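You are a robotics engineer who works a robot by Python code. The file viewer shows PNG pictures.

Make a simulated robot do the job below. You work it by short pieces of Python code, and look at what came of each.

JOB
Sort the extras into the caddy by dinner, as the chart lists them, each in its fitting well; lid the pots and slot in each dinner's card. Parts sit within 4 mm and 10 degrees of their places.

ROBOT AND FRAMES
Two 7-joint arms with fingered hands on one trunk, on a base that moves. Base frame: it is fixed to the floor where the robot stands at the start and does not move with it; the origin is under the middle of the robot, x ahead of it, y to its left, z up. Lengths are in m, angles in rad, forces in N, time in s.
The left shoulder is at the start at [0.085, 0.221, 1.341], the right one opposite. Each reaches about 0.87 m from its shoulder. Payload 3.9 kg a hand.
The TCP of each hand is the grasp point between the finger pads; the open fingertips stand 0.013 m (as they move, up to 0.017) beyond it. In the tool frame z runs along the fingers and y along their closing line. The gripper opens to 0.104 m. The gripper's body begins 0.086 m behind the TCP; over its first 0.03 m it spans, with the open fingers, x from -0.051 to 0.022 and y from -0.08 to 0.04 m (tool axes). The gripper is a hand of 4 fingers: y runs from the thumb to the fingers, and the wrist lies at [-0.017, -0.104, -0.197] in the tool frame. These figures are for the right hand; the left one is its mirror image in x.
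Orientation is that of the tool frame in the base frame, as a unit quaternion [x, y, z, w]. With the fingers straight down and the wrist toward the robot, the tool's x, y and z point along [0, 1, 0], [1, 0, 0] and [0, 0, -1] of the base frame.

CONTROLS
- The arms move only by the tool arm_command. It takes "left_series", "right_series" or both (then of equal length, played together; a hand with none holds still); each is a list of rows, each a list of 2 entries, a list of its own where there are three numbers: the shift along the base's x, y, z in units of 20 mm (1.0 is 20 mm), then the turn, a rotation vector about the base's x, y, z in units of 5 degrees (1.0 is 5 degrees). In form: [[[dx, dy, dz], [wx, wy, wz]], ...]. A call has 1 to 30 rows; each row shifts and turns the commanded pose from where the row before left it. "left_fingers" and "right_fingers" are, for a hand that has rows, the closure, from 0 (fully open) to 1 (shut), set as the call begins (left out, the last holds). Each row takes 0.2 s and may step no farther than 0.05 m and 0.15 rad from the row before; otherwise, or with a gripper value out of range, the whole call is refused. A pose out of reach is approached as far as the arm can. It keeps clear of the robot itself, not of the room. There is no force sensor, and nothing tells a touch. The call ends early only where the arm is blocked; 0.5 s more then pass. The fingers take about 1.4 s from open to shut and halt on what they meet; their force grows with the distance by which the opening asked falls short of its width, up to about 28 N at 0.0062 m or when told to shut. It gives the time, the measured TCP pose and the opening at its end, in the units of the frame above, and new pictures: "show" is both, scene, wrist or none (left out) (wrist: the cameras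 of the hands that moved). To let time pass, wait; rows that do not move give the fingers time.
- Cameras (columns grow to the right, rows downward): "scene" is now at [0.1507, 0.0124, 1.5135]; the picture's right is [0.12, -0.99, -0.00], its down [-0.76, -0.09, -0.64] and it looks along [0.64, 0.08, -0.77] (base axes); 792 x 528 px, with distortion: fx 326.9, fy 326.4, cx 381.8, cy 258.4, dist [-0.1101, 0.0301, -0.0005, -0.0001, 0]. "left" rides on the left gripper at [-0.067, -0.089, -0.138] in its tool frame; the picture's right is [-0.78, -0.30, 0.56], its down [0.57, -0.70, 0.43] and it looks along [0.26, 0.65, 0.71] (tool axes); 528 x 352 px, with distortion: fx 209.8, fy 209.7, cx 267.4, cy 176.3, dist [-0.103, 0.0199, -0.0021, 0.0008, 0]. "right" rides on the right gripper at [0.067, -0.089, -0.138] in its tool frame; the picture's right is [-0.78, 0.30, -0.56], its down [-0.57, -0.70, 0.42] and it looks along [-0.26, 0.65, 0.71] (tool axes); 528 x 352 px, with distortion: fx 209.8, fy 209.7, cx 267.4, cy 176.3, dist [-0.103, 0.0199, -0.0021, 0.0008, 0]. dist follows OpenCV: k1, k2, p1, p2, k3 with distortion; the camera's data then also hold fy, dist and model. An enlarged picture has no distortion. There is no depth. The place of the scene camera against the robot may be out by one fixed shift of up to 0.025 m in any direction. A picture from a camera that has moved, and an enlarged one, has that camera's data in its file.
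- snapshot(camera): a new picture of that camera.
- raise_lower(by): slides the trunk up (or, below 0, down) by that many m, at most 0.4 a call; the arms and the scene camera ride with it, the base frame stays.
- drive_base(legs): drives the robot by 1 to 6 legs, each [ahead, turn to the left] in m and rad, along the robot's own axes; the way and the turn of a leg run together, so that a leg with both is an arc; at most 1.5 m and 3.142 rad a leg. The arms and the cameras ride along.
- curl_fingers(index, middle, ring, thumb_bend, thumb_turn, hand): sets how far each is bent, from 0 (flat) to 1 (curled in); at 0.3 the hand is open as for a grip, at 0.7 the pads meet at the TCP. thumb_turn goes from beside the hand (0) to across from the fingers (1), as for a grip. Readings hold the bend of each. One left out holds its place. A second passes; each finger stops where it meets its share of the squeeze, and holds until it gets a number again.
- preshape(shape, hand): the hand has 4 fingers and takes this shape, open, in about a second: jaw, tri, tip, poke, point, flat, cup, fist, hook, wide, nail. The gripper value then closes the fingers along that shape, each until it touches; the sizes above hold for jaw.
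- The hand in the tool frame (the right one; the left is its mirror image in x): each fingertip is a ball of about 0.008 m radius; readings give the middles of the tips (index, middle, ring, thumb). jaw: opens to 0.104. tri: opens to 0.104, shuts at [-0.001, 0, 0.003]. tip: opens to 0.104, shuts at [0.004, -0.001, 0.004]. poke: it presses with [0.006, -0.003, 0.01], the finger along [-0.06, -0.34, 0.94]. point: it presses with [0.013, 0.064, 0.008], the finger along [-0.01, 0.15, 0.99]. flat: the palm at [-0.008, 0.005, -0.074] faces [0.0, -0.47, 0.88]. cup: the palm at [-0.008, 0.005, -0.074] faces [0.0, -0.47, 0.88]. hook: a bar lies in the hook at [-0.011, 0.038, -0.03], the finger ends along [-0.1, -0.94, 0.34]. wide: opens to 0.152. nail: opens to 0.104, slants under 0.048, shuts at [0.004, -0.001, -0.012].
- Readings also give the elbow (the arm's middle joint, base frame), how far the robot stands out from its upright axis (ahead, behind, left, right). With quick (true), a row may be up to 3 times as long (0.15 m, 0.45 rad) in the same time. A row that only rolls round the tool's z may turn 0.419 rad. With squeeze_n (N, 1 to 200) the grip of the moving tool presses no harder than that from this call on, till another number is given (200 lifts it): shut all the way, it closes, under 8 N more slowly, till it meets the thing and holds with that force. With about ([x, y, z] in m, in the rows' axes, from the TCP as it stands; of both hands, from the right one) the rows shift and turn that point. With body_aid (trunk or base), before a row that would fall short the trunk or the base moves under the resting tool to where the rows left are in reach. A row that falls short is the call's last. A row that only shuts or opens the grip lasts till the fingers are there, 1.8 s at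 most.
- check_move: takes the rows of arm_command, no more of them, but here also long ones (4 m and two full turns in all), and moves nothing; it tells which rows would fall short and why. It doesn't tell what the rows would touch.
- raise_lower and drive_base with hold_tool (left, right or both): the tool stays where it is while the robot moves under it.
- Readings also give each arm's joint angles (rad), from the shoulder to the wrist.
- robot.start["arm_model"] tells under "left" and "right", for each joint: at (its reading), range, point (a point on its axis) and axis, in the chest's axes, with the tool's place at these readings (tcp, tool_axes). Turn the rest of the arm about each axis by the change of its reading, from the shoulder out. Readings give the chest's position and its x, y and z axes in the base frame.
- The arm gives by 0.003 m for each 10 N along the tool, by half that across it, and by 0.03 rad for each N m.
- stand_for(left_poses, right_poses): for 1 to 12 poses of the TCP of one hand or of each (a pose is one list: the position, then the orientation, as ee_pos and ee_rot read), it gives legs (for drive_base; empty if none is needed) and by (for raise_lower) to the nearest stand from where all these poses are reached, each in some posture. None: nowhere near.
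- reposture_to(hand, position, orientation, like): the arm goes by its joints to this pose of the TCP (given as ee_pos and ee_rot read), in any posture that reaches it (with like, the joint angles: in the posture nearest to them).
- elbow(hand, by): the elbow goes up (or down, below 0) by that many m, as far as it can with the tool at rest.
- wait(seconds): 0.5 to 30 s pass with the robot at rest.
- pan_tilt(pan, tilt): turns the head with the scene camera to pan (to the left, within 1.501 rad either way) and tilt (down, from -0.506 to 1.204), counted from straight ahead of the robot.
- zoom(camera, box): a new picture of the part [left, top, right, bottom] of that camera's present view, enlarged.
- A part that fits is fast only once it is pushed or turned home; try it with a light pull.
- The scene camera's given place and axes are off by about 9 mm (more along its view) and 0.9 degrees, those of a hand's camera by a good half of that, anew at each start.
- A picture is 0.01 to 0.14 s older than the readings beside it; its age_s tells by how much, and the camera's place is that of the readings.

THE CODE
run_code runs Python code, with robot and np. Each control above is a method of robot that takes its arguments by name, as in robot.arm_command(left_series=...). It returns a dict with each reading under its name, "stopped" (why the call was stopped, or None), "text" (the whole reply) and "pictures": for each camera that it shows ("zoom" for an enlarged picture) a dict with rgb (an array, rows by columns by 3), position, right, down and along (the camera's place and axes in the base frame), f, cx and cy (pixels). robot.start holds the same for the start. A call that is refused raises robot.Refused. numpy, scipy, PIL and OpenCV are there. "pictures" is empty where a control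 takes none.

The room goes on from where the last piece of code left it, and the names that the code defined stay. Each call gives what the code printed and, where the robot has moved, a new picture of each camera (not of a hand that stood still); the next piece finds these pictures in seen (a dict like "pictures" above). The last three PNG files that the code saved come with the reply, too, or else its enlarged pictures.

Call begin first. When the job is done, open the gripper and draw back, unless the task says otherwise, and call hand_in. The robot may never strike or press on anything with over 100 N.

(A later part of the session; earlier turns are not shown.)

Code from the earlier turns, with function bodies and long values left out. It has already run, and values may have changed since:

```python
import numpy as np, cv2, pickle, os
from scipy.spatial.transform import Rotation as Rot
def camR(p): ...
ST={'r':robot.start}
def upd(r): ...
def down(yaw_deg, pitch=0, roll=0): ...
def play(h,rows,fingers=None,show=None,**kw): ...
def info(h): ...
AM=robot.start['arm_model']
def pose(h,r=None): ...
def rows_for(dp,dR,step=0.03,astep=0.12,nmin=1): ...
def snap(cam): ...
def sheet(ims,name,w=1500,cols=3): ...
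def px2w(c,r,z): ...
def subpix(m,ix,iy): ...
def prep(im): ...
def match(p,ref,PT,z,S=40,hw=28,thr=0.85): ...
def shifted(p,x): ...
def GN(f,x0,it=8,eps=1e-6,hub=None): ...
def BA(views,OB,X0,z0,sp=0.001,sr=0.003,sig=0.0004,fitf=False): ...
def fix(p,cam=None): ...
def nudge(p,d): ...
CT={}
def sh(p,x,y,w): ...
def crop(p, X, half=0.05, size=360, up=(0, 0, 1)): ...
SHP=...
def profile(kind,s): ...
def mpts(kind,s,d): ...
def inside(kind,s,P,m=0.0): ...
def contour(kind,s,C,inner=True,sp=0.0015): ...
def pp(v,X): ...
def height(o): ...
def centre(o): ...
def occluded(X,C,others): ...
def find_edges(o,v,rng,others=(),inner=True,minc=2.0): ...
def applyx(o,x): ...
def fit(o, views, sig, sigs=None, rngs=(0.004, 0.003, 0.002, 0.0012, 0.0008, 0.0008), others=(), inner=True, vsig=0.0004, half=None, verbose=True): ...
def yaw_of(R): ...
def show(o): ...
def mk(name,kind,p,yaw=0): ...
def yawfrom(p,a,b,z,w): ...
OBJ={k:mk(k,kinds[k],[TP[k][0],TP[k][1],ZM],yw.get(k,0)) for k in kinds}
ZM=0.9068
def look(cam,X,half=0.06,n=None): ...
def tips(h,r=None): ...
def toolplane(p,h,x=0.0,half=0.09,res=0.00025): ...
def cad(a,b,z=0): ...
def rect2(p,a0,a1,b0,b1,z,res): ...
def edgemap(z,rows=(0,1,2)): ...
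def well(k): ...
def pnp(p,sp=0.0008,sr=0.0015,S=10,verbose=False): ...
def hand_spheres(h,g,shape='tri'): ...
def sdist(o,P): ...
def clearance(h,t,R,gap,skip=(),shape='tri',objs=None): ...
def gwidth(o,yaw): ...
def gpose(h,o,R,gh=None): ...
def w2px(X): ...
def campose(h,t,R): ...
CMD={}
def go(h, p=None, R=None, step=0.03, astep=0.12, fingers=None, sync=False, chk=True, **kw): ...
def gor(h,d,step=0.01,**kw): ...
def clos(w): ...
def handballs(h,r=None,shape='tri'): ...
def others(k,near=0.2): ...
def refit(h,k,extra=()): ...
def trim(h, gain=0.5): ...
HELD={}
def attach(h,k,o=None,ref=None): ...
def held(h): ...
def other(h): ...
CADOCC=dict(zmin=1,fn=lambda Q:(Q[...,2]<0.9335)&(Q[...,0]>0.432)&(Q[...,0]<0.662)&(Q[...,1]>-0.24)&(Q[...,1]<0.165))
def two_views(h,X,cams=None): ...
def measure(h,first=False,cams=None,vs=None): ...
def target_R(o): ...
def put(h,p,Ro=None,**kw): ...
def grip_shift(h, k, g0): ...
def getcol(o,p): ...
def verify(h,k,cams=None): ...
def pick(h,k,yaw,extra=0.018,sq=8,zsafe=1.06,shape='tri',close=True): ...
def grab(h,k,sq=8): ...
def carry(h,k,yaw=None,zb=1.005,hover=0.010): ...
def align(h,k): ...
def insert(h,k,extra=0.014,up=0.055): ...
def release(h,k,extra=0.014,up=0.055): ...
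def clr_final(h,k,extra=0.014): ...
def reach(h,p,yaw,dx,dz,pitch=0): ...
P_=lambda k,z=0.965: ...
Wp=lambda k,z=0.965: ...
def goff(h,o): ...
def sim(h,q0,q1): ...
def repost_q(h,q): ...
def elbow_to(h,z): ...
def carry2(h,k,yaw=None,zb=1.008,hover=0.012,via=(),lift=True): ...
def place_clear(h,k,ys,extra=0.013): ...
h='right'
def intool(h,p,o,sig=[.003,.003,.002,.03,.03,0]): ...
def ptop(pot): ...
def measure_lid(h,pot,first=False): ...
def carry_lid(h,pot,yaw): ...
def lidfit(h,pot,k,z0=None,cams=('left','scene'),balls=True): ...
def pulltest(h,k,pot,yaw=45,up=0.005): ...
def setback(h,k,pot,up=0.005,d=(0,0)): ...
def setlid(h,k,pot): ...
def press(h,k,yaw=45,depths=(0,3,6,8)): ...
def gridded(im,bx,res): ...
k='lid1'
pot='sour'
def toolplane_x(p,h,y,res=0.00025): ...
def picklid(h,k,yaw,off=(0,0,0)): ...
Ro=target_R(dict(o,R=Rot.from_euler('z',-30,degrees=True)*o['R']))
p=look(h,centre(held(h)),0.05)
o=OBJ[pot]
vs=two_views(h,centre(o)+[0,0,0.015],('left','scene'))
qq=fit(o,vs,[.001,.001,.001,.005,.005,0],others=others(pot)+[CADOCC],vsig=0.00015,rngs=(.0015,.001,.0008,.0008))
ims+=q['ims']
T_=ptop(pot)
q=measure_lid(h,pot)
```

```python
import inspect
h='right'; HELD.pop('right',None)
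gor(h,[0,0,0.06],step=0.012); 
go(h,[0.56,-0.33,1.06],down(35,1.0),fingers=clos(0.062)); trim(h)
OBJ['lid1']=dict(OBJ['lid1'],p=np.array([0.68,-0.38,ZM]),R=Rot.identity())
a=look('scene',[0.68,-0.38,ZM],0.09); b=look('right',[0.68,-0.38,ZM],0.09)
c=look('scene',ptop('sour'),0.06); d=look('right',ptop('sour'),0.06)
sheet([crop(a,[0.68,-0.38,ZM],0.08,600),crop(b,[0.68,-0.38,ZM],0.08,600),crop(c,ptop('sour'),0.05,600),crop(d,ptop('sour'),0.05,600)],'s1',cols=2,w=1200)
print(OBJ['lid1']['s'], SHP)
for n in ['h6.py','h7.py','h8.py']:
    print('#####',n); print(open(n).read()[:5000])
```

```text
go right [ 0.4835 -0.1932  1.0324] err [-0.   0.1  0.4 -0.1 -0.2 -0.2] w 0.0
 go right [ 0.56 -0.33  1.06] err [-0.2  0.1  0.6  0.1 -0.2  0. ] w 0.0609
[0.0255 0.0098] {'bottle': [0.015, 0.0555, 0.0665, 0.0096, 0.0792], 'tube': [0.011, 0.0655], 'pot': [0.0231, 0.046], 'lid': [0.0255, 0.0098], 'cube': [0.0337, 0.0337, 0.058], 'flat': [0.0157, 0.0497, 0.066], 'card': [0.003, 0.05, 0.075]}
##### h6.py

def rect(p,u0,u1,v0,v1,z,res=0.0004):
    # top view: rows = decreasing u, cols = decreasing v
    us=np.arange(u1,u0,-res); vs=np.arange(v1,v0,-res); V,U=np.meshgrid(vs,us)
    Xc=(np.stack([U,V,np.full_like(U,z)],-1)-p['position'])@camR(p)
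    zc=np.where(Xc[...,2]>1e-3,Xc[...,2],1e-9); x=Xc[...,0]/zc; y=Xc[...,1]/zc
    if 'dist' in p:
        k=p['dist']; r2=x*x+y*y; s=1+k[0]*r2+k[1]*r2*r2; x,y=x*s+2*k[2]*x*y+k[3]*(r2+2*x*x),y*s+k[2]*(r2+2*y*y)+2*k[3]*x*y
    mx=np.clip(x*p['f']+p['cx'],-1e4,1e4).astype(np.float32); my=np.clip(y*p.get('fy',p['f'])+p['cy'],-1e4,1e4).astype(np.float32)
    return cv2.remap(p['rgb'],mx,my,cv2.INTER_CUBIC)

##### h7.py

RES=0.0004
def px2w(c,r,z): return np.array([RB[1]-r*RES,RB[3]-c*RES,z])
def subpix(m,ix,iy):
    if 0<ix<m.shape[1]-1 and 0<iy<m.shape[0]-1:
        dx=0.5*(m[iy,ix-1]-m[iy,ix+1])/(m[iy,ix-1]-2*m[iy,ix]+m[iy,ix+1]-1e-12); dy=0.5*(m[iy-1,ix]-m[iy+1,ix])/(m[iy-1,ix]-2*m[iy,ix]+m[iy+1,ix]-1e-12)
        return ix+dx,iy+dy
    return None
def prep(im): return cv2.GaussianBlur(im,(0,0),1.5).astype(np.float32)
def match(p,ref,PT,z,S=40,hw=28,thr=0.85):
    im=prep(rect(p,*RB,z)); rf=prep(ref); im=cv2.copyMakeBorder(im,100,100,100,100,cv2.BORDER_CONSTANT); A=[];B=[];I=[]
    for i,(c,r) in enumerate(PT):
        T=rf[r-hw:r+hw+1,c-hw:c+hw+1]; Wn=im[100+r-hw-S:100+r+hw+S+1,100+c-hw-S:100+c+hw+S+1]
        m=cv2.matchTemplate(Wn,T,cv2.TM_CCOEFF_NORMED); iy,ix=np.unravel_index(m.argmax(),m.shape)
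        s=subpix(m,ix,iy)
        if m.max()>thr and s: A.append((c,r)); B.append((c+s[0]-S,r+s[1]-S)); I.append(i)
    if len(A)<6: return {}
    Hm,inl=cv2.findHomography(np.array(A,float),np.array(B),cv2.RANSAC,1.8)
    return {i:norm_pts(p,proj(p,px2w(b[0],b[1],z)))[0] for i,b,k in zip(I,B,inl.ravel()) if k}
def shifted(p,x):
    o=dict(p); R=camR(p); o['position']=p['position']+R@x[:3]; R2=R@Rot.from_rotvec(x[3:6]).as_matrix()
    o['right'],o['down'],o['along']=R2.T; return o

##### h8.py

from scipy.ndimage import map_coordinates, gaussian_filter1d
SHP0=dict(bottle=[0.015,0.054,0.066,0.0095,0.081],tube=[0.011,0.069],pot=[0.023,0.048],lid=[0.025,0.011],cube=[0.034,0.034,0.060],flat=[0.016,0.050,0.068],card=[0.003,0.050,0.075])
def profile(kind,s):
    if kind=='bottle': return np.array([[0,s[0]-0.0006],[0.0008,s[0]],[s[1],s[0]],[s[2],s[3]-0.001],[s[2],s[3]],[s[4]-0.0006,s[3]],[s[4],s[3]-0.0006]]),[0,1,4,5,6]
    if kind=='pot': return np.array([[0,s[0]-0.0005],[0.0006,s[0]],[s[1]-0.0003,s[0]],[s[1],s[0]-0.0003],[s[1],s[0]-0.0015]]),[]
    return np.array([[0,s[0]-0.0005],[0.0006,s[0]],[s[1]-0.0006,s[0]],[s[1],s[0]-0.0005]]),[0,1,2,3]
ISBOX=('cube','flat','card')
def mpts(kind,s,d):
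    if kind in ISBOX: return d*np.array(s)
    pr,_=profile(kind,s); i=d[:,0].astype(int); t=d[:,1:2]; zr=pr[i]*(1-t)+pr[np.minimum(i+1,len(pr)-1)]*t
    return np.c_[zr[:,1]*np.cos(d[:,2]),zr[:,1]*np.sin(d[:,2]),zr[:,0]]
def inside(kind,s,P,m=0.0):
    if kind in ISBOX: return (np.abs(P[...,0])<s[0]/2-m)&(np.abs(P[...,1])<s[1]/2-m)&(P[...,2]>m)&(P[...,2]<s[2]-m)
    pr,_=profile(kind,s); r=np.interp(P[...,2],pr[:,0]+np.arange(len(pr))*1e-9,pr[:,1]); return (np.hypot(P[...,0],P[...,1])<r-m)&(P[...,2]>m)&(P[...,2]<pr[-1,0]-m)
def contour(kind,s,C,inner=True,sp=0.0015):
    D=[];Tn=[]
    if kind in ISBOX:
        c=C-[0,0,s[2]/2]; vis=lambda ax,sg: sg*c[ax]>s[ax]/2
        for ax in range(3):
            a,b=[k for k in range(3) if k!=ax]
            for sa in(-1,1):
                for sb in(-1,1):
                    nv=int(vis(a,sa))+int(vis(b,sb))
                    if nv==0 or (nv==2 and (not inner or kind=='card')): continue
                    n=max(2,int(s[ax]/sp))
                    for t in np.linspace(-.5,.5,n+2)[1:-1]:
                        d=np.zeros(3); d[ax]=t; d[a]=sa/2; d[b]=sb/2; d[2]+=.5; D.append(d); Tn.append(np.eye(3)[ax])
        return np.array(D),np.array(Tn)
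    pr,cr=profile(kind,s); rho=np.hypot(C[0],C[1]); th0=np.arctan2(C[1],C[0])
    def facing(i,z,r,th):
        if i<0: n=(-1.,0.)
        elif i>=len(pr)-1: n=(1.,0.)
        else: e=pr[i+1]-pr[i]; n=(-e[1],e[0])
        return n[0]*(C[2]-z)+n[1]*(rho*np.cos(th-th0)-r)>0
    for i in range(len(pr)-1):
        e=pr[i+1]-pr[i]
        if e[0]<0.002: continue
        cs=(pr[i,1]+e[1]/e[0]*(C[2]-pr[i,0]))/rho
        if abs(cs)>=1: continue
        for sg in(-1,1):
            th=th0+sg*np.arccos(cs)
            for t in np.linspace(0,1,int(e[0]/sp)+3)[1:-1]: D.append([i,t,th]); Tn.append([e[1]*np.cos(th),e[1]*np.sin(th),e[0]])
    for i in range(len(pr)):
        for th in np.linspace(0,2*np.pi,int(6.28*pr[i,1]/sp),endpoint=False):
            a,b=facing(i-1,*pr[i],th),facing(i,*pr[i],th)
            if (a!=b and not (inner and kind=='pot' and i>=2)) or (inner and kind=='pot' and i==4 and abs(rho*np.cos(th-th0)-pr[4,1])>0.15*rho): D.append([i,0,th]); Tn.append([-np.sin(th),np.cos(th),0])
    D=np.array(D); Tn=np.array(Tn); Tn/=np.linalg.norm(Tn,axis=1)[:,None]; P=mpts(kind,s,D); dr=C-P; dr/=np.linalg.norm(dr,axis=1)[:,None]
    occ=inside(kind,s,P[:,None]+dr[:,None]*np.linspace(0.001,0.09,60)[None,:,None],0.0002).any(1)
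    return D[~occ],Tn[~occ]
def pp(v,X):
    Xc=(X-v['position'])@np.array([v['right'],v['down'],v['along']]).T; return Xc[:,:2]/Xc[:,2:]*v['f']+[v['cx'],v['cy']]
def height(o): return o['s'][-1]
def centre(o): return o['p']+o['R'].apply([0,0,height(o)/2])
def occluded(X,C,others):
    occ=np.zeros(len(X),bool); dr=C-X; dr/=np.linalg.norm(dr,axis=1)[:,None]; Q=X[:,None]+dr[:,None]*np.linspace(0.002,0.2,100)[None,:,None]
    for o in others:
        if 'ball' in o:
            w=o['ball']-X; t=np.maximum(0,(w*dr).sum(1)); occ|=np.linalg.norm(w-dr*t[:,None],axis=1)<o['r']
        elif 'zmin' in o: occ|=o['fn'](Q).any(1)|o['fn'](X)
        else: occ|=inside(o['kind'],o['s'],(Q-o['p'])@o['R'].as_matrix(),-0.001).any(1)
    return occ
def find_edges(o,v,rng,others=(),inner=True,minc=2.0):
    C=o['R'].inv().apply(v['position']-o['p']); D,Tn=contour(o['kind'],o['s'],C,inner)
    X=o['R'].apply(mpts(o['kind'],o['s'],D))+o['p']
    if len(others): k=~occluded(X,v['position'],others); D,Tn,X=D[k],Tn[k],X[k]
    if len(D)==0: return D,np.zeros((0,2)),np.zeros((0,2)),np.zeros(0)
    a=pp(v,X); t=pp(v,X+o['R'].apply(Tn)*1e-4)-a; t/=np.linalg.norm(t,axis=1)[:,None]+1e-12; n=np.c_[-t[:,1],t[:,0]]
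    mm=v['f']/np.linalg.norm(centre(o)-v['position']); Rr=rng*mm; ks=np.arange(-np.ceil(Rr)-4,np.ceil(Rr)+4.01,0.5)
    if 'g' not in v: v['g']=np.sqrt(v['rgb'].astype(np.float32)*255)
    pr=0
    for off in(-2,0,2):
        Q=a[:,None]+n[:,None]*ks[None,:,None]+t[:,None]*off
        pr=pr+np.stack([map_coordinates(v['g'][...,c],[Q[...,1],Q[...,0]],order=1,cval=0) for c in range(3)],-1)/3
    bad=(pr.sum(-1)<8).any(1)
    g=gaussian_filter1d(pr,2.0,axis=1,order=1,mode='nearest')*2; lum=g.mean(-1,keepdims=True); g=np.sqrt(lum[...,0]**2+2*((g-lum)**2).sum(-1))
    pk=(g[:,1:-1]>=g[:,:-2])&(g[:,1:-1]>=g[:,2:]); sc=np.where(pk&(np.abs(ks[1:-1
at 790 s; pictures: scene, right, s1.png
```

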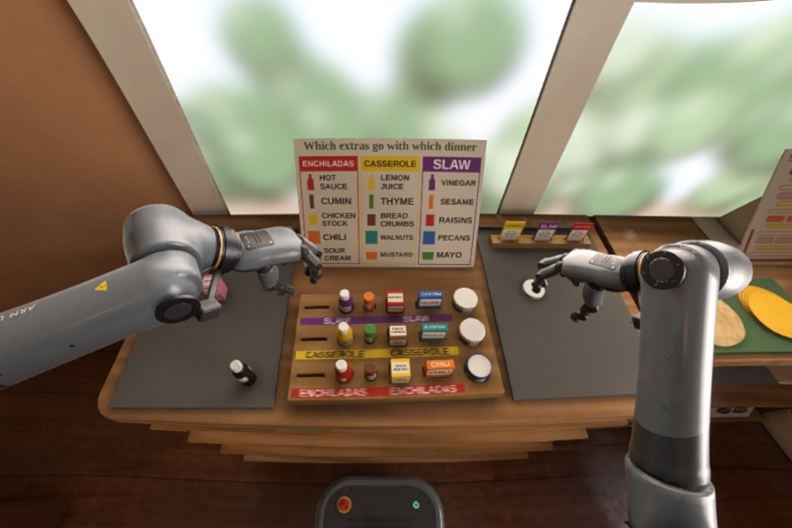

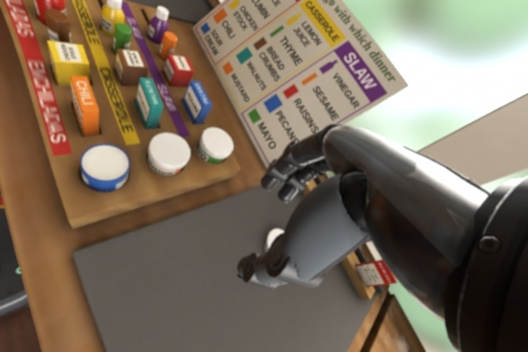

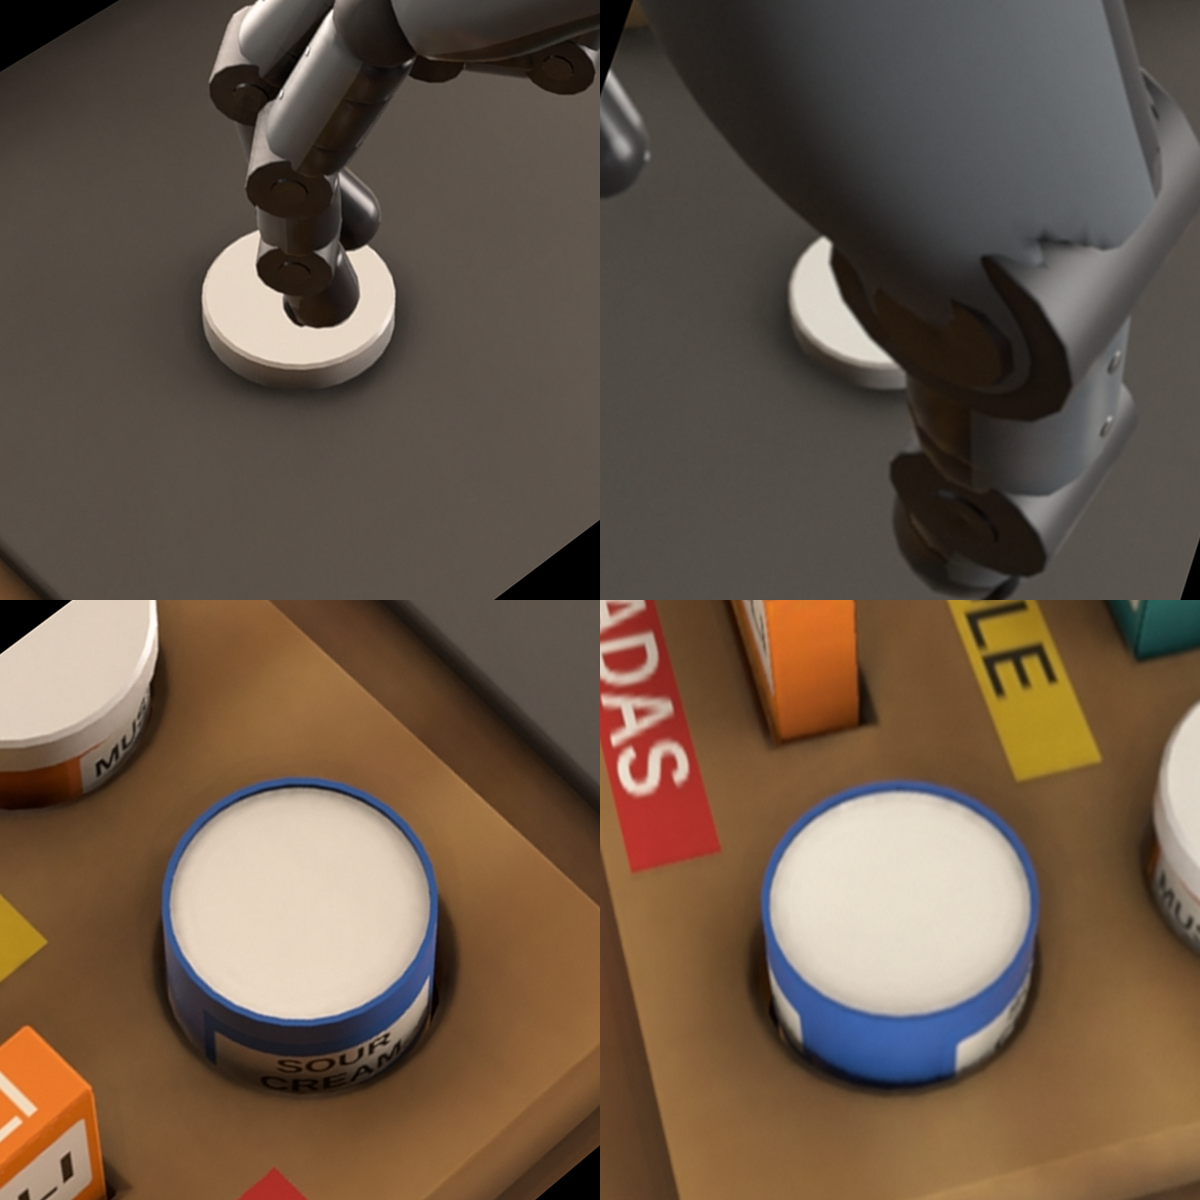

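```python
k='lid1'; pot='sour'
o=OBJ[k]
q=fit(o,[a,b],[.01,.01,0,0,0,0],others=handballs(h),vsig=0.0002,rngs=(.008,.005,.003,.002,.001)); OBJ[k]=q
Rg=down(25,1.0); g=gpose(h,q,Rg)
go(h,[g[0],g[1],1.02],Rg,fingers=clos(0.062)); trim(h); info(h)
q=refit(h,k); OBJ[k]=q
q=refit(h,k); OBJ[k]=q
sheet(q['ims'],'s1',cols=2,w=1200)
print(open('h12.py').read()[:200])
```

```text
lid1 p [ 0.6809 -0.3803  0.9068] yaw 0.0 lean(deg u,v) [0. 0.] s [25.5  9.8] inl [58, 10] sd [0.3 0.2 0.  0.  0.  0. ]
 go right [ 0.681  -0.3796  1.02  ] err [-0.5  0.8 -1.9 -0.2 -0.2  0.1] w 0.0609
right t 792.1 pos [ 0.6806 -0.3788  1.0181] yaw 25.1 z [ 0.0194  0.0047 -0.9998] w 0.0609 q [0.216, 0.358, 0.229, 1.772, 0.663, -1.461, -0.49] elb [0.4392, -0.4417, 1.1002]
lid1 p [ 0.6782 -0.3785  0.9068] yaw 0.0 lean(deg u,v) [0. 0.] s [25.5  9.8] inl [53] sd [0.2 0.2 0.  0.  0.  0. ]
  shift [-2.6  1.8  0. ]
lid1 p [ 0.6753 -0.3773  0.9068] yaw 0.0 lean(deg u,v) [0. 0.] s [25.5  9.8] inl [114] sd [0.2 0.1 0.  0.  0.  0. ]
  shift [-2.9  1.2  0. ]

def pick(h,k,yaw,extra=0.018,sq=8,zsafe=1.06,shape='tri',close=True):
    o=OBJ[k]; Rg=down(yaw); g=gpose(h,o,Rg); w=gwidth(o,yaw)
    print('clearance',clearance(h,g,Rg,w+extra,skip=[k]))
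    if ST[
at 792 s; pictures: scene, right, s1.png
```

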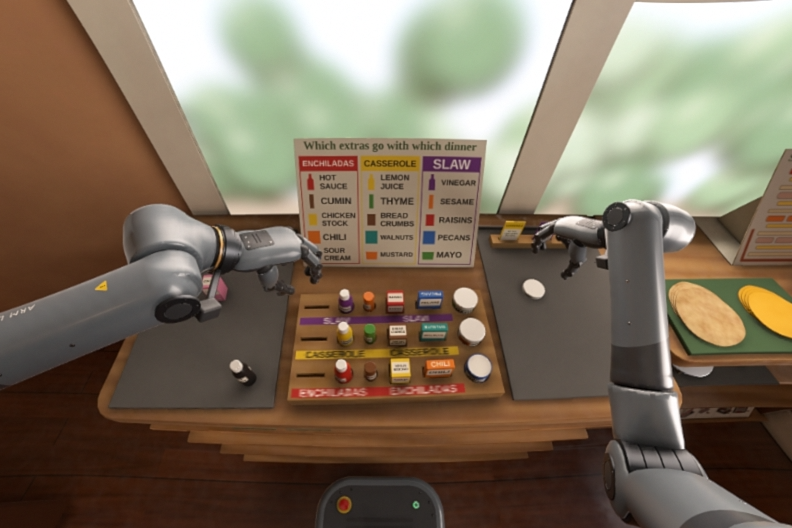

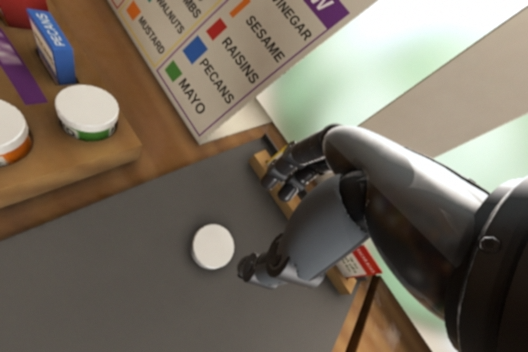

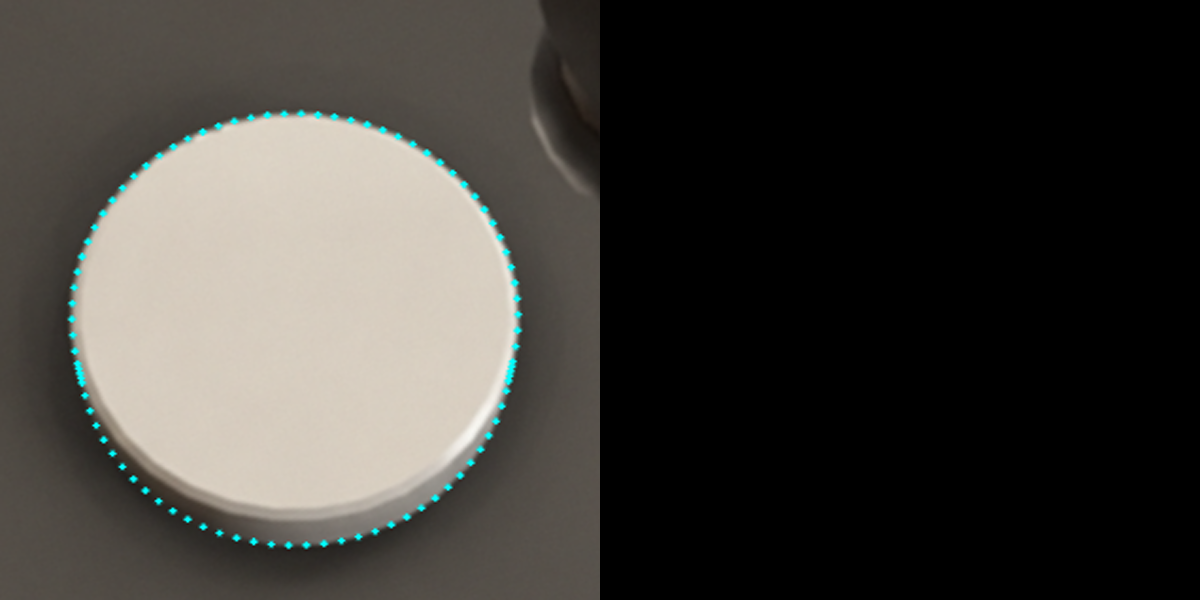

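```python
print(AM['right']['range']); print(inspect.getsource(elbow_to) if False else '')
q=refit(h,k); OBJ[k]=q
elbow_to(h,1.17); info(h); trim(h)
Rg=down(25,1.0); g=gpose(h,q,Rg)
go(h,[g[0],g[1],0.975],Rg,step=0.02); trim(h); info(h)
q=refit(h,k); OBJ[k]=q; g=gpose(h,q,Rg)
go(h,[g[0],g[1],0.950],step=0.008); trim(h,0.4); go(h,[g[0],g[1],0.937],step=0.006); trim(h,0.4); go(h,[g[0],g[1],0.927],step=0.005,fingers=clos(0.059)); trim(h,0.3)
go(h,[g[0],g[1],0.9210],step=0.002); print((tips(h)[:,2]-ZM)*1000, ST['r'][h+'_fingertips']); info(h)
c=centre(q)
sheet([crop(look('right',c,0.06),c,0.05,700),crop(look('scene',c,0.06),c,0.05,700)],'s1',cols=2,w=1400)
```

```text
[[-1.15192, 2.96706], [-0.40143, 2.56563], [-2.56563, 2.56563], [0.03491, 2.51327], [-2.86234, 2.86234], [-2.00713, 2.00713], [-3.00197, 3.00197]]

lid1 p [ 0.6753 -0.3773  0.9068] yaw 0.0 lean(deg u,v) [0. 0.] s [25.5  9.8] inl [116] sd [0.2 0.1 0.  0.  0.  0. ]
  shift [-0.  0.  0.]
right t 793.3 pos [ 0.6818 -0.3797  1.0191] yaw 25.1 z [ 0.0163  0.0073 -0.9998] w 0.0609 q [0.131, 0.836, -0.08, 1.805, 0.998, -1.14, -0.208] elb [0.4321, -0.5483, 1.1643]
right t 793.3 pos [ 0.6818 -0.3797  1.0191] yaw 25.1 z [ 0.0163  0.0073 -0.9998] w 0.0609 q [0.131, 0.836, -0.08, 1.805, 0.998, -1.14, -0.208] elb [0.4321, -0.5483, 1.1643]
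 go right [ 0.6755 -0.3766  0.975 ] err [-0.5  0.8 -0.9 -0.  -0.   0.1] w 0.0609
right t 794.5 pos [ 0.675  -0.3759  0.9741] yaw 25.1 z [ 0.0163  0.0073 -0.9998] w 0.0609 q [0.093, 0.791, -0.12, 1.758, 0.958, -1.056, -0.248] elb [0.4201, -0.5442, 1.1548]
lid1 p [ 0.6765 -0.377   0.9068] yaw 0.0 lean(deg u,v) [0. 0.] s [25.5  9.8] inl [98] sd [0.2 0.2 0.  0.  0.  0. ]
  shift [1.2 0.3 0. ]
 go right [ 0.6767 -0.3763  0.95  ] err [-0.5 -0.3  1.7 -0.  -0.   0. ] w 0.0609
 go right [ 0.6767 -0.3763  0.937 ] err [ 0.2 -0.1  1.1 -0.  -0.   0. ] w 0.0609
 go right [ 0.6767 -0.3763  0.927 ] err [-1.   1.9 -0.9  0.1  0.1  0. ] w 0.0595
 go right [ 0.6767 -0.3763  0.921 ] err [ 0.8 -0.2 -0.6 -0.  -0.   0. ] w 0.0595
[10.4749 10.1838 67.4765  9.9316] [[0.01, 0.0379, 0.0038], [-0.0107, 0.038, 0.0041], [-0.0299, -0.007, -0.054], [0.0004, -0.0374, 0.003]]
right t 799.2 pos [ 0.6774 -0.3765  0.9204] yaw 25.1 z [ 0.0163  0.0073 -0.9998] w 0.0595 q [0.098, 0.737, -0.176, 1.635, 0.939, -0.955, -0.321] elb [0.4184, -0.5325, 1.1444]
at 799 s; pictures: scene, right, s1.png
```

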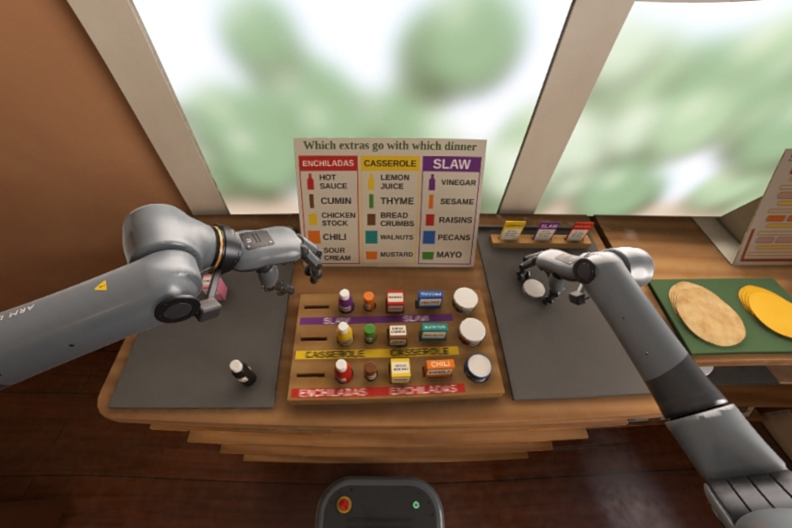

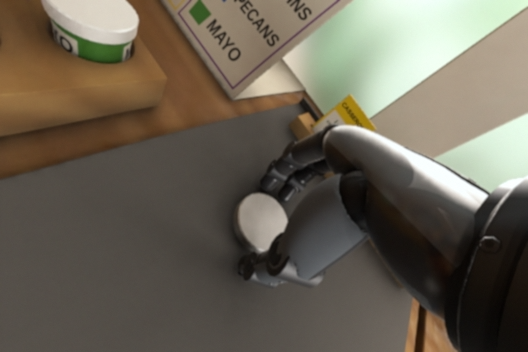

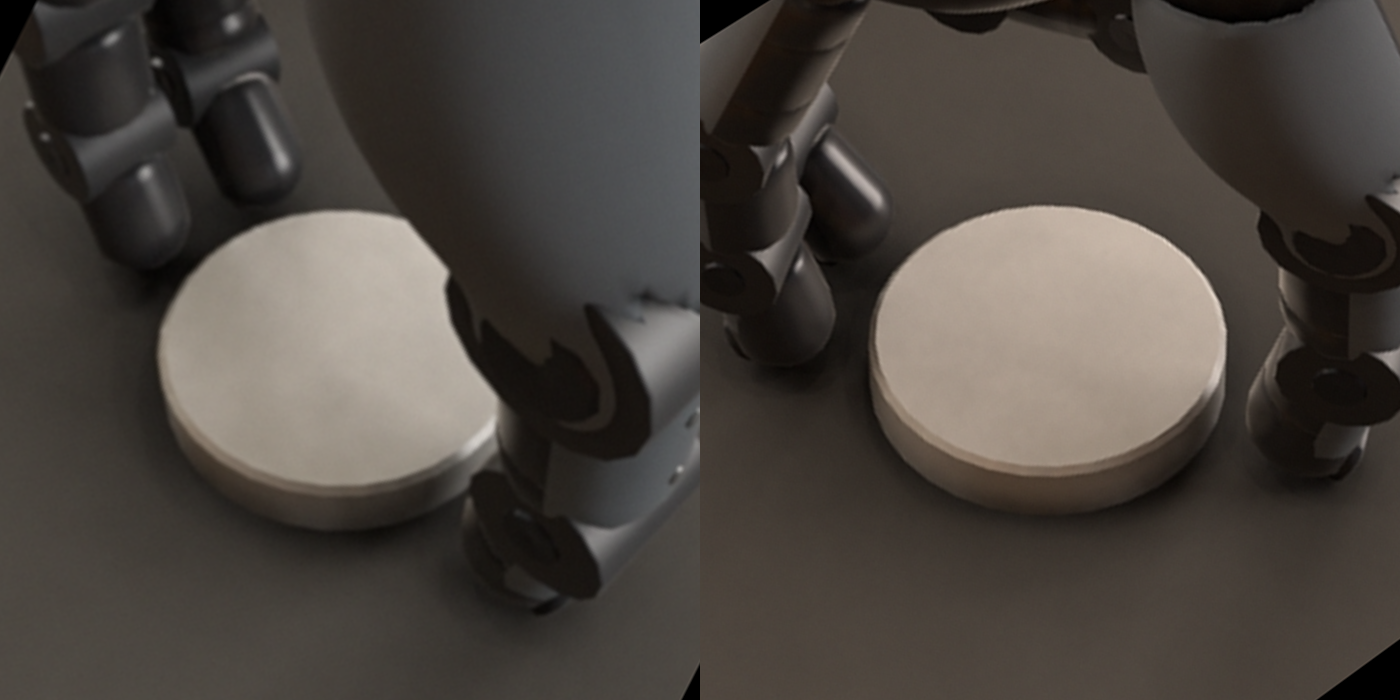

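```python
for z in (0.9200,0.9190,0.9180):
    r=go(h,[g[0],g[1],z],step=0.001); print(np.round((tips(h)[:,2]-ZM)*1000,1), r[h+'_fingertips'], [r[x] for x in r if x.startswith(h) and 'bend' in x])
sheet([crop(look('right',c,0.06),c,0.05,700),crop(look('scene',c,0.06),c,0.05,700)],'s1',cols=2,w=1400)
```

```text
go right [ 0.6767 -0.3763  0.92  ] err [ 1.  -0.1  0.4 -0.  -0.   0. ] w 0.0595
[10.5 10.2 67.5 10. ] [[0.01, 0.0379, 0.0038], [-0.0107, 0.038, 0.0041], [-0.0299, -0.007, -0.054], [0.0, -0.0388, 0.0029]] [[0.47, 0.47, 0.95, 0.48, 1.0]]
 go right [ 0.6767 -0.3763  0.919 ] err [ 1.  -0.   1.2 -0.   0.1  0. ] w 0.0597
[10.2  9.9 67.3  9.9] [[0.01, 0.0379, 0.0038], [-0.0107, 0.038, 0.0041], [-0.0299, -0.007, -0.054], [0.0, -0.0388, 0.0029]] [[0.47, 0.47, 0.95, 0.48, 1.0]]
 go right [ 0.6767 -0.3763  0.918 ] err [ 0.7  0.3  3.4 -0.1  0.   0. ] w 0.0614
[11.4 11.1 68.5 11.1] [[0.01, 0.0379, 0.0038], [-0.0107, 0.038, 0.0041], [-0.0299, -0.007, -0.054], [0.0, -0.0388, 0.0029]] [[0.47, 0.47, 0.95, 0.46, 1.0]]
at 801 s; pictures: scene, s1.png
```

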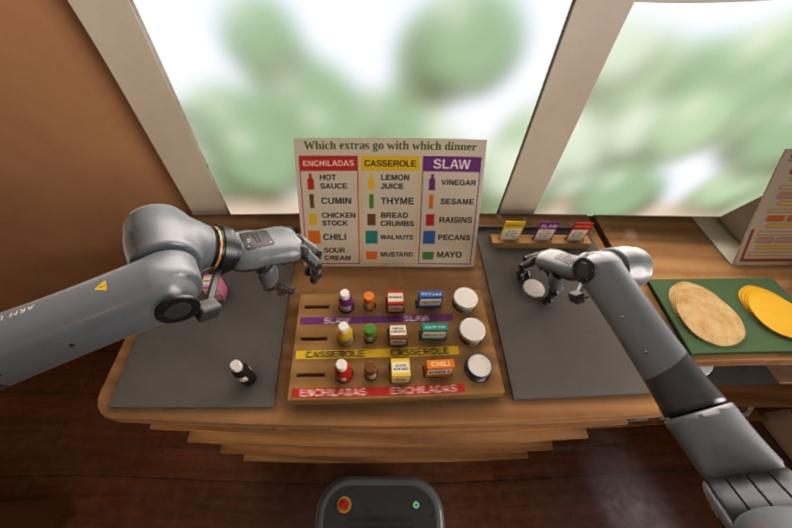

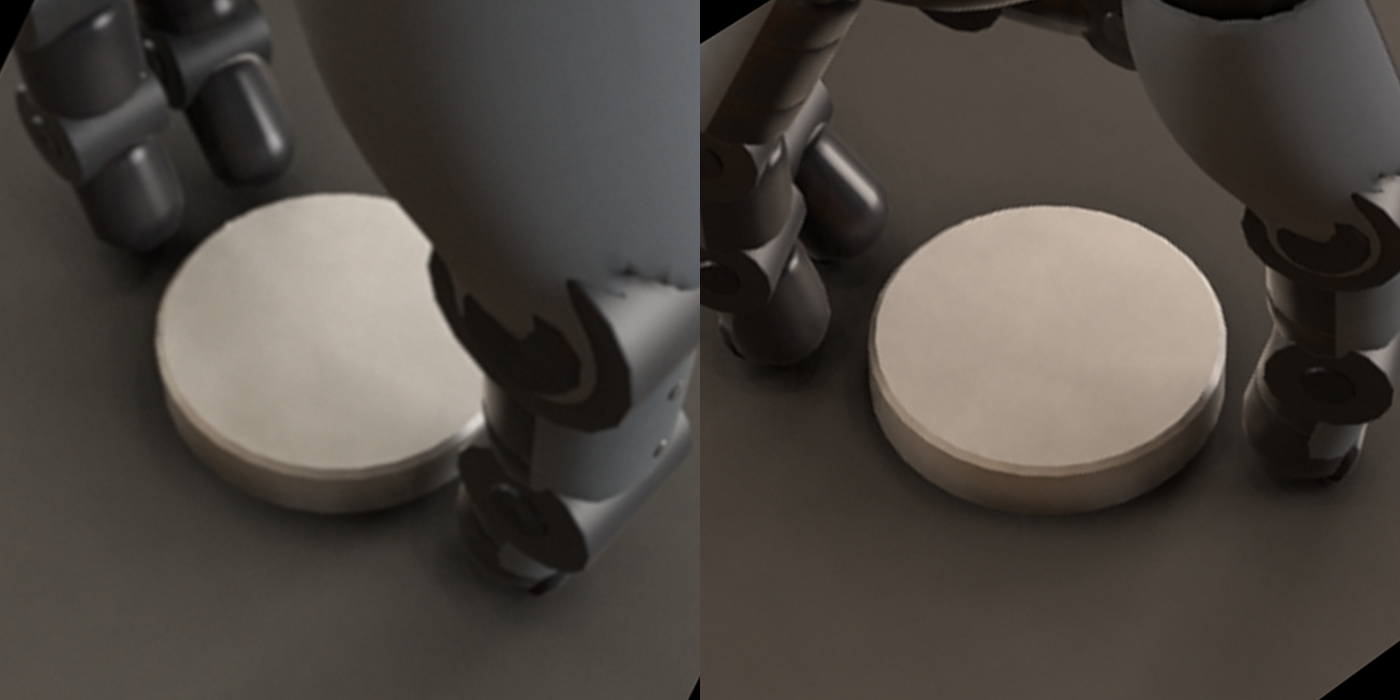

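```python
go(h,[g[0],g[1],0.9205],step=0.002)
go(h,fingers=1.0,squeeze_n=2); r=go(h); print(r[h+'_fingertips'],(tips(h)[:,2]-ZM)*1000)
im=[crop(look('right',c,0.06),c,0.05,500),crop(look('scene',c,0.06),c,0.05,500)]
r=gor(h,[0,0,0.005],step=0.002); print(r['time_s'],r[h+'_fingertips'])
im+=[crop(look('right',c,0.06),c,0.05,500),crop(look('scene',c,0.06),c,0.05,500)]
r=upd(robot.wait(seconds=2)); print(r['time_s'],r[h+'_width'],r[h+'_fingertips'])
im+=[crop(look('right',c,0.06),c,0.05,500),crop(look('scene',c,0.06),c,0.05,500)]
sheet(im[0::2]+im[1::2],'s1',cols=3,w=1500)
```

```text
go right [ 0.6767 -0.3763  0.9205] err [ 0.7  0.3  0.9 -0.   0.1  0.1] w 0.0609
 go right [ 0.6767 -0.3763  0.9205] err [ 0.9  0.4  0.8 -0.  -0.   0. ] w 0.045
 go right [ 0.6767 -0.3763  0.9205] err [ 0.9  0.1  1.1 -0.  -0.   0. ] w 0.0449
[[0.0093, 0.0278, 0.0041], [-0.0107, 0.0274, 0.0041], [-0.0305, -0.007, -0.0567], [-0.0001, -0.0344, 0.0033]] [11.1946 11.1943 71.3763 10.8855]
 go right [ 0.6767 -0.3763  0.9255] err [ 0.6 -1.   0.6 -0.  -0.   0. ] w 0.045
804.4 [[0.0093, 0.0278, 0.0041], [-0.0107, 0.0274, 0.0041], [-0.0305, -0.007, -0.0567], [-0.0003, -0.0353, 0.0035]]
806.4 0.045 [[0.0093, 0.0278, 0.0041], [-0.0107, 0.0274, 0.0041], [-0.0305, -0.007, -0.0567], [-0.0003, -0.0353, 0.0035]]
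at 806 s; pictures: scene, right, s1.png
```

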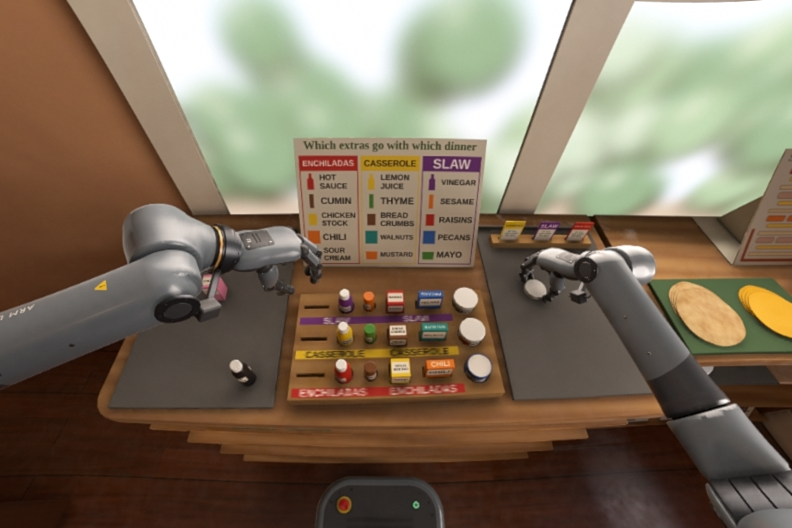

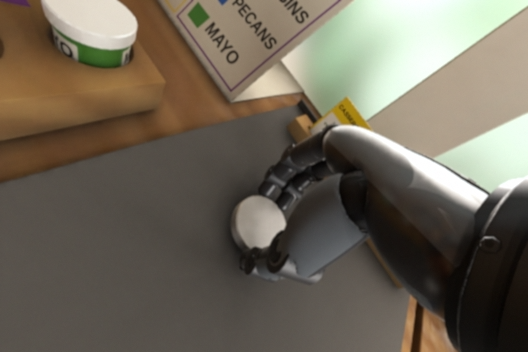

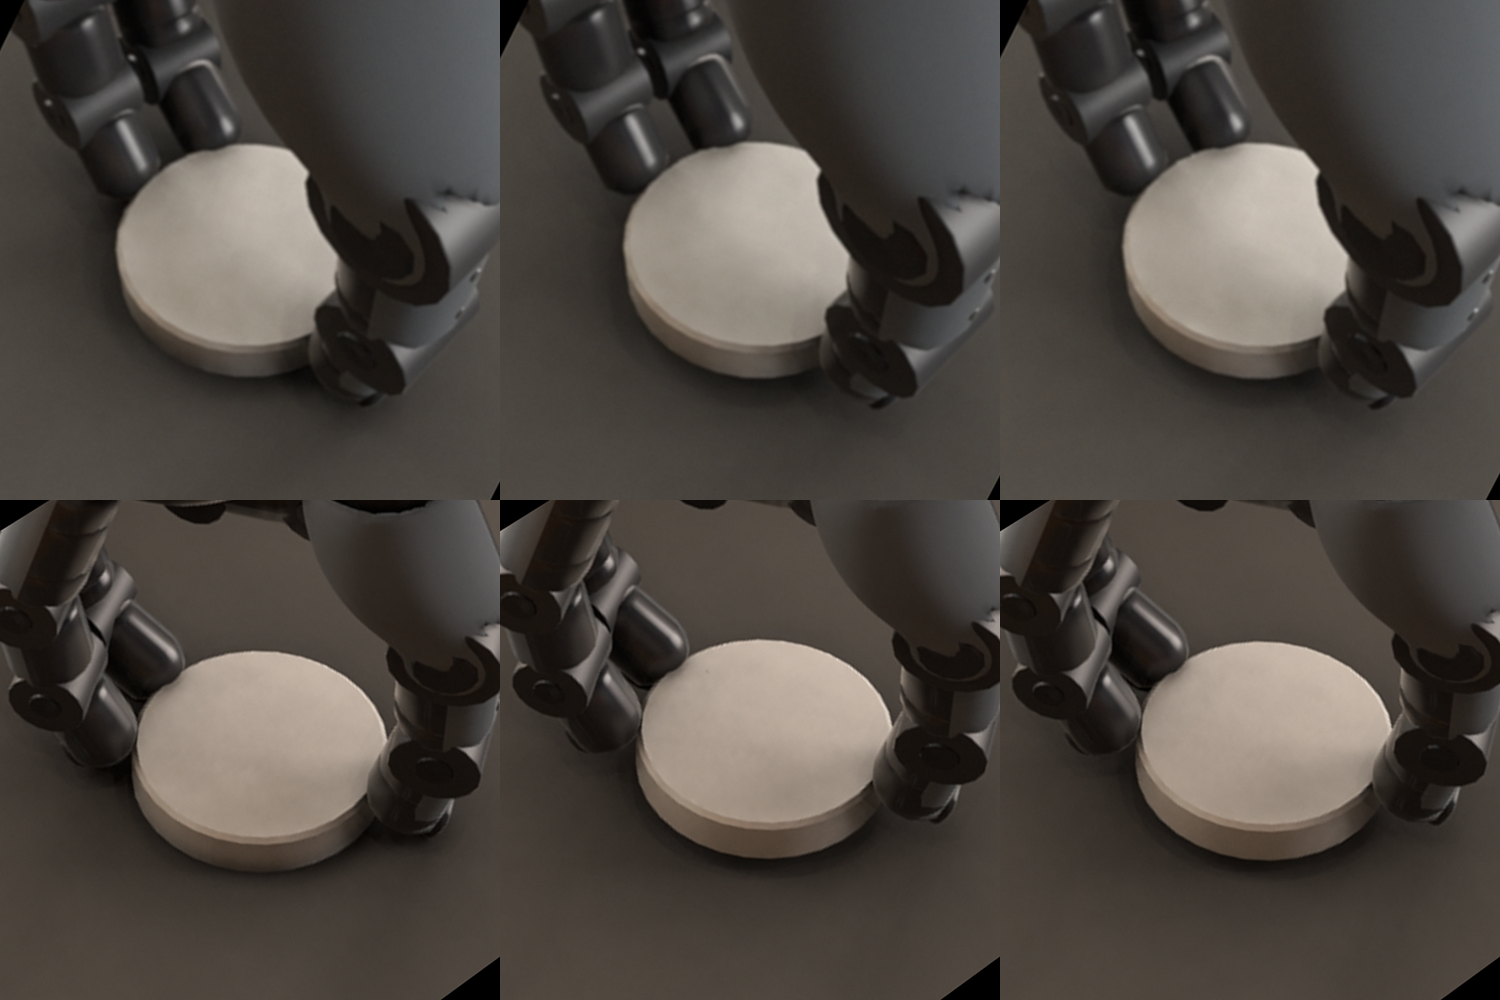

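```python
o=dict(OBJ[k]); o['p']=o['p']+[0,0,0.004]; OBJ[k]=o; attach(h,k)
p=look(h,centre(held(h)),0.05); qq=intool(h,p,held(h)); pc=(qq['p']-p['position'])@camR(p); pl=CT[h][0]+CT[h][1].apply(pc)
HELD[h]=(k,pl,CT[h][1]*Rot.from_matrix(camR(p).T)*qq['R']); print('in tool',np.round(pl*1000,1), 'lean',np.degrees(held(h)['R'].apply([0,0,1])[:2]))
o=held(h); T_=ptop(pot); print(o['p'],T_)
Ro=target_R(dict(o,R=Rot.from_euler('z',47-25,degrees=True)*o['R'])); Rf=Ro*HELD[h][2].inv()
def path(h,wps,**kw):
    p0,Rc=CMD[h]; rows=[]
    for (p_,R_,st) in wps:
        R_=Rc if R_ is None else R_; rows+=rows_for(np.array(p_)-p0,R_*Rc.inv(),st,0.12); p0,Rc=np.array(p_,float),R_
    assert len(rows)<=30,len(rows)
    t=robot.check_move(**{h+'_series':rows})['text']
    if 'every row is in reach' not in t: raise RuntimeError(t)
    r=play(h,rows,**kw); CMD[h]=(p0,Rc); t,Rm=pose(h); print(' path',h,len(rows),'rows ->',np.round(p0,4),'err',np.round(np.r_[(t-p0)*1000,np.degrees((Rm*Rc.inv()).as_rotvec())],1),'w',r[h+'_width'],'t',r['time_s'])
    if r.get('stopped'): CMD.pop(h); raise RuntimeError(r['stopped'])
    return r
tf=T_-Rf.apply(pl); print('tf',tf, 'tilt', Rf.apply([0,0,1]))
print(ST['r'][h+'_width'])
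sheet(qq['ims'],'s1',cols=2,w=1000)
```

```text
in camera [ -9.03  43.55 179.52] tool [ 1.1 -3.  14.9] axis [-0.9  0.7] [64]
in tool [ 1.1 -3.  14.9] lean [ 0.1252 -0.9147]
[ 0.6737 -0.3764  0.9105] [ 0.4828 -0.1961  0.9554]
tf [ 0.4853 -0.1947  0.9704] tilt [ 0.0198 -0.001  -0.9998]
0.045
at 806 s; pictures: s1.png
```

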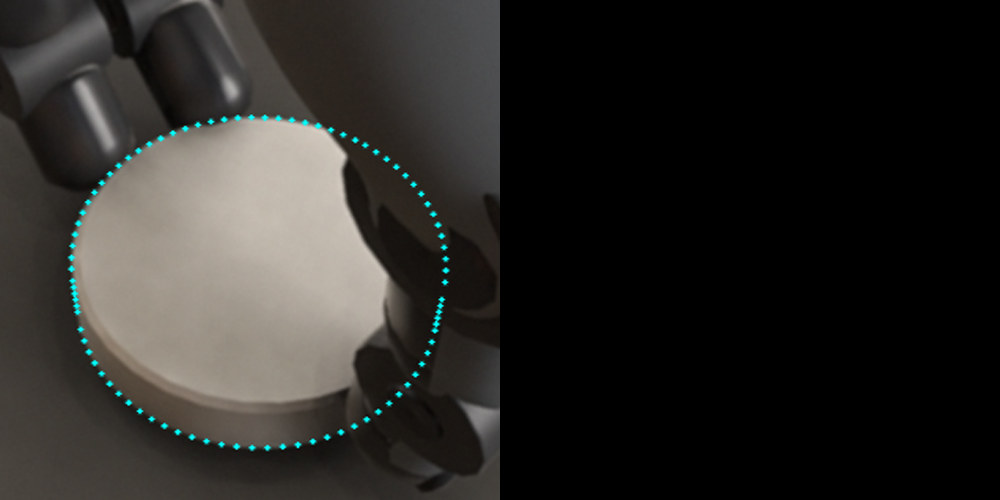

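```python
c0=CMD[h][0]
r=path(h,[([c0[0]-0.015,c0[1]+0.005,0.936],None,0.012),([0.52,-0.315,0.955],Rf,0.03),([0.487,-0.285,tf[2]+0.011],Rf,0.025),([tf[0],tf[1]-0.012,tf[2]+0.010],Rf,0.026),([tf[0],tf[1],tf[2]+0.006],Rf,0.008)])
OBJ[k]=held(h); print(r[h+'_fingertips'])
assert r[h+'_width']>0.040
q=measure_lid(h,pot); sheet(q['ims'],'s1',cols=3,w=1500); print(ST['r']['time_s'])
```

```text
path right 17 rows -> [ 0.4853 -0.1947  0.9764] err [ 0.6 -0.2  1.5  0.1 -0.  -0. ] w 0.045 t 810.3
[[0.0093, 0.0278, 0.0041], [-0.0107, 0.0274, 0.0041], [-0.0305, -0.007, -0.0567], [-0.0003, -0.0353, 0.0035]]
pnp right 6 [-0.6 -0.6  0.7  0.3  0.2 -0.3] rms 0.05
pnp left 12 [ 0.  -0.2  0.4 -1.2  1.1  1. ] rms 0.06
pnp scene 22 [ 0.1  0.2  0.1 -0.2  0.1 -0.1] rms 0.03
lid1 p [ 0.4829 -0.1967  0.9614] yaw 21.9 lean(deg u,v) [ 0.1 -1.1] s [25.5  9.8] inl [65, 64, 88] sd [0.2 0.2 0.2 7.3 7.9 0. ]
  lid vs pot top (mm) [ 0.1 -0.7  6. ] moved in fit [ 0.1 -0.7 -0. ]
810.3
at 810 s; pictures: scene, right, s1.png
```

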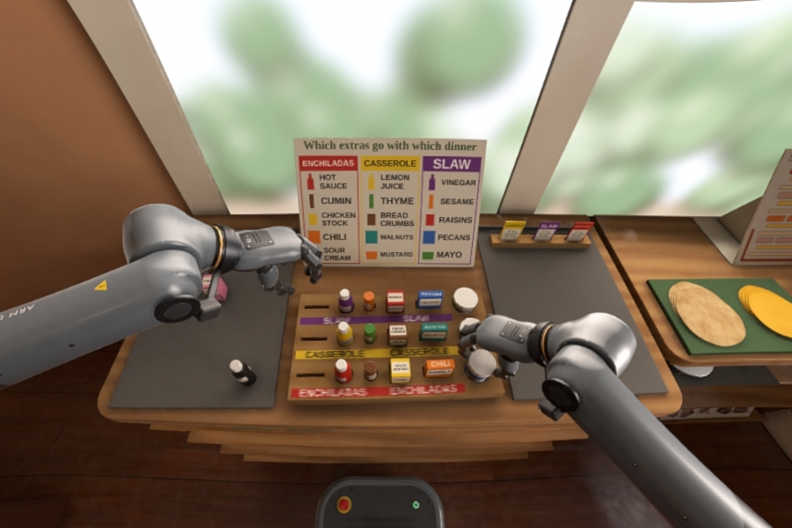

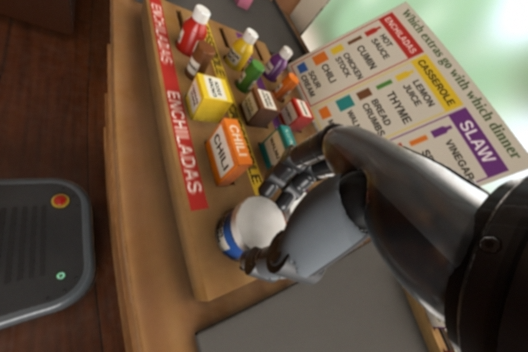

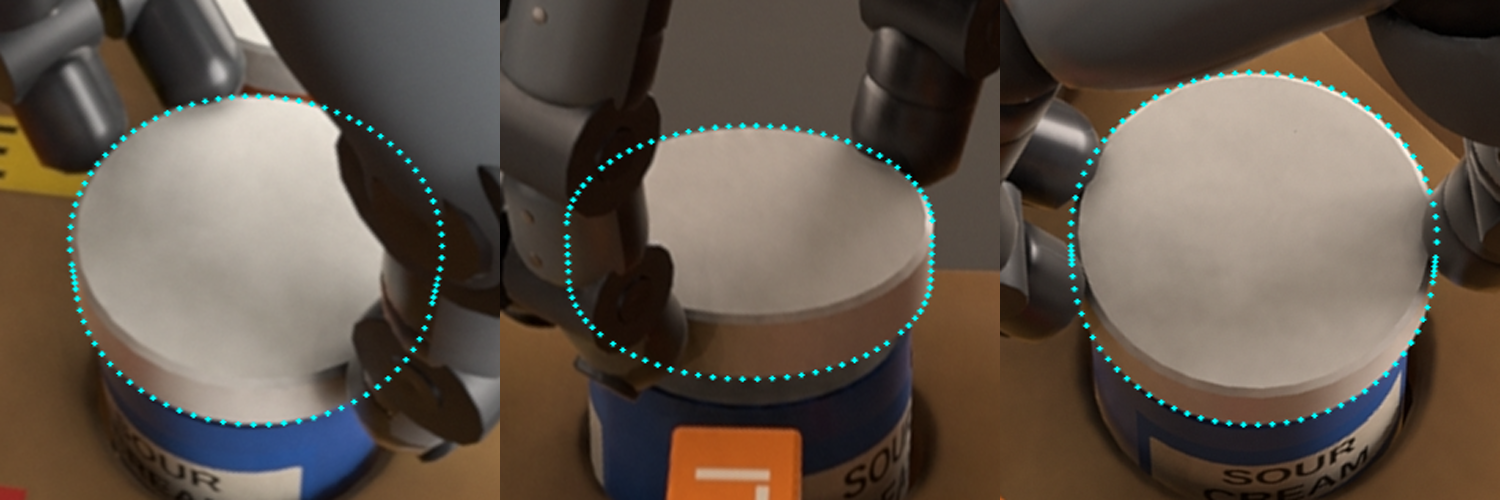

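```python
put(h,ptop(pot)+[0,0,0.0025],step=0.003); assert ST['r'][h+'_width']>0.040
q=measure_lid(h,pot)
ims=setlid(h,k,pot); sheet(q['ims']+ims,'s1',cols=3,w=1500)
```

```text
go right [ 0.4852 -0.1937  0.9729] err [-0.1 -0.5  0.2  0.1  0.   0.1] w 0.045
pnp right 6 [-0.4 -0.1 -0.   0.   0.2 -0. ] rms 0.04
pnp left 10 [ 0.1 -0.1  0.4 -1.6  1.1  0.8] rms 0.05
pnp scene 22 [ 0.1  0.2  0.1 -0.2  0.1 -0.1] rms 0.03
lid1 p [ 0.4825 -0.1957  0.9572] yaw 21.9 lean(deg u,v) [-0.  -0.5] s [25.5  9.8] inl [59, 66, 80] sd [0.2 0.2 0.2 6.6 8.2 0. ]
  lid vs pot top (mm) [-0.3  0.3  1.7] moved in fit [-0.3  0.3 -0.8]
 go right [ 0.4854 -0.1939  0.9722] err [-0.1 -0.4  1.   0.2  0.1 -0. ] w 0.045
 go right [ 0.4854 -0.1939  0.9672] err [ 0.2 -1.  -0.1  0.1  0.3 -0.2] w 0.045
pnp right 6 [ 0.4  0.6  1.   0.8 -0.5 -0.1] rms 0.04
pnp left 11 [ 0.1 -0.1  0.4 -1.4  1.1  1. ] rms 0.05
pnp scene 22 [ 0.1  0.2  0.  -0.3  0.2 -0.1] rms 0.04
lid1 p [ 0.4824 -0.196   0.951 ] yaw 21.9 lean(deg u,v) [-0.  -0.6] s [25.5  9.8] inl [63, 56, 74] sd [ 0.2  0.2  0.2  9.8 11.1  0. ]
  lid vs pot top (mm) [-0.4  0.1 -4.4]
 go right [ 0.4854 -0.1939  0.9634] err [-0.1  0.1 -0.4  0.2  0.2  0.1] w 0.045
 go right [ 0.4854 -0.1939  0.9634] err [-0.1  0.1 -0.4  0.2  0.2  0.1] w 0.0597
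 go right [ 0.4854 -0.1939  1.0134] err [ 0.3 -2.4 -0.1  0.   0.1  0.1] w 0.0601
pnp right 9 [ 0.4 -0.4  0.3 -0.2 -0.2 -1.5] rms 0.04
pnp left 13 [-0.9  0.3 -0.  -1.1  0.7  0.8] rms 0.06
pnp scene 25 [ 0.1  0.5  0.1 -0.   0.1  0.1] rms 0.04
lid1 p [ 0.4828 -0.1957  0.9481] yaw 21.9 lean(deg u,v) [-0.2 -0.1] s [25.5  9.8] inl [104, 102, 111] sd [0.1 0.2 0.2 8.1 9.2 0. ]
  lid vs pot top (mm) [ 0.   0.3 -7.3]
at 816 s; pictures: scene, right, s1.png
```

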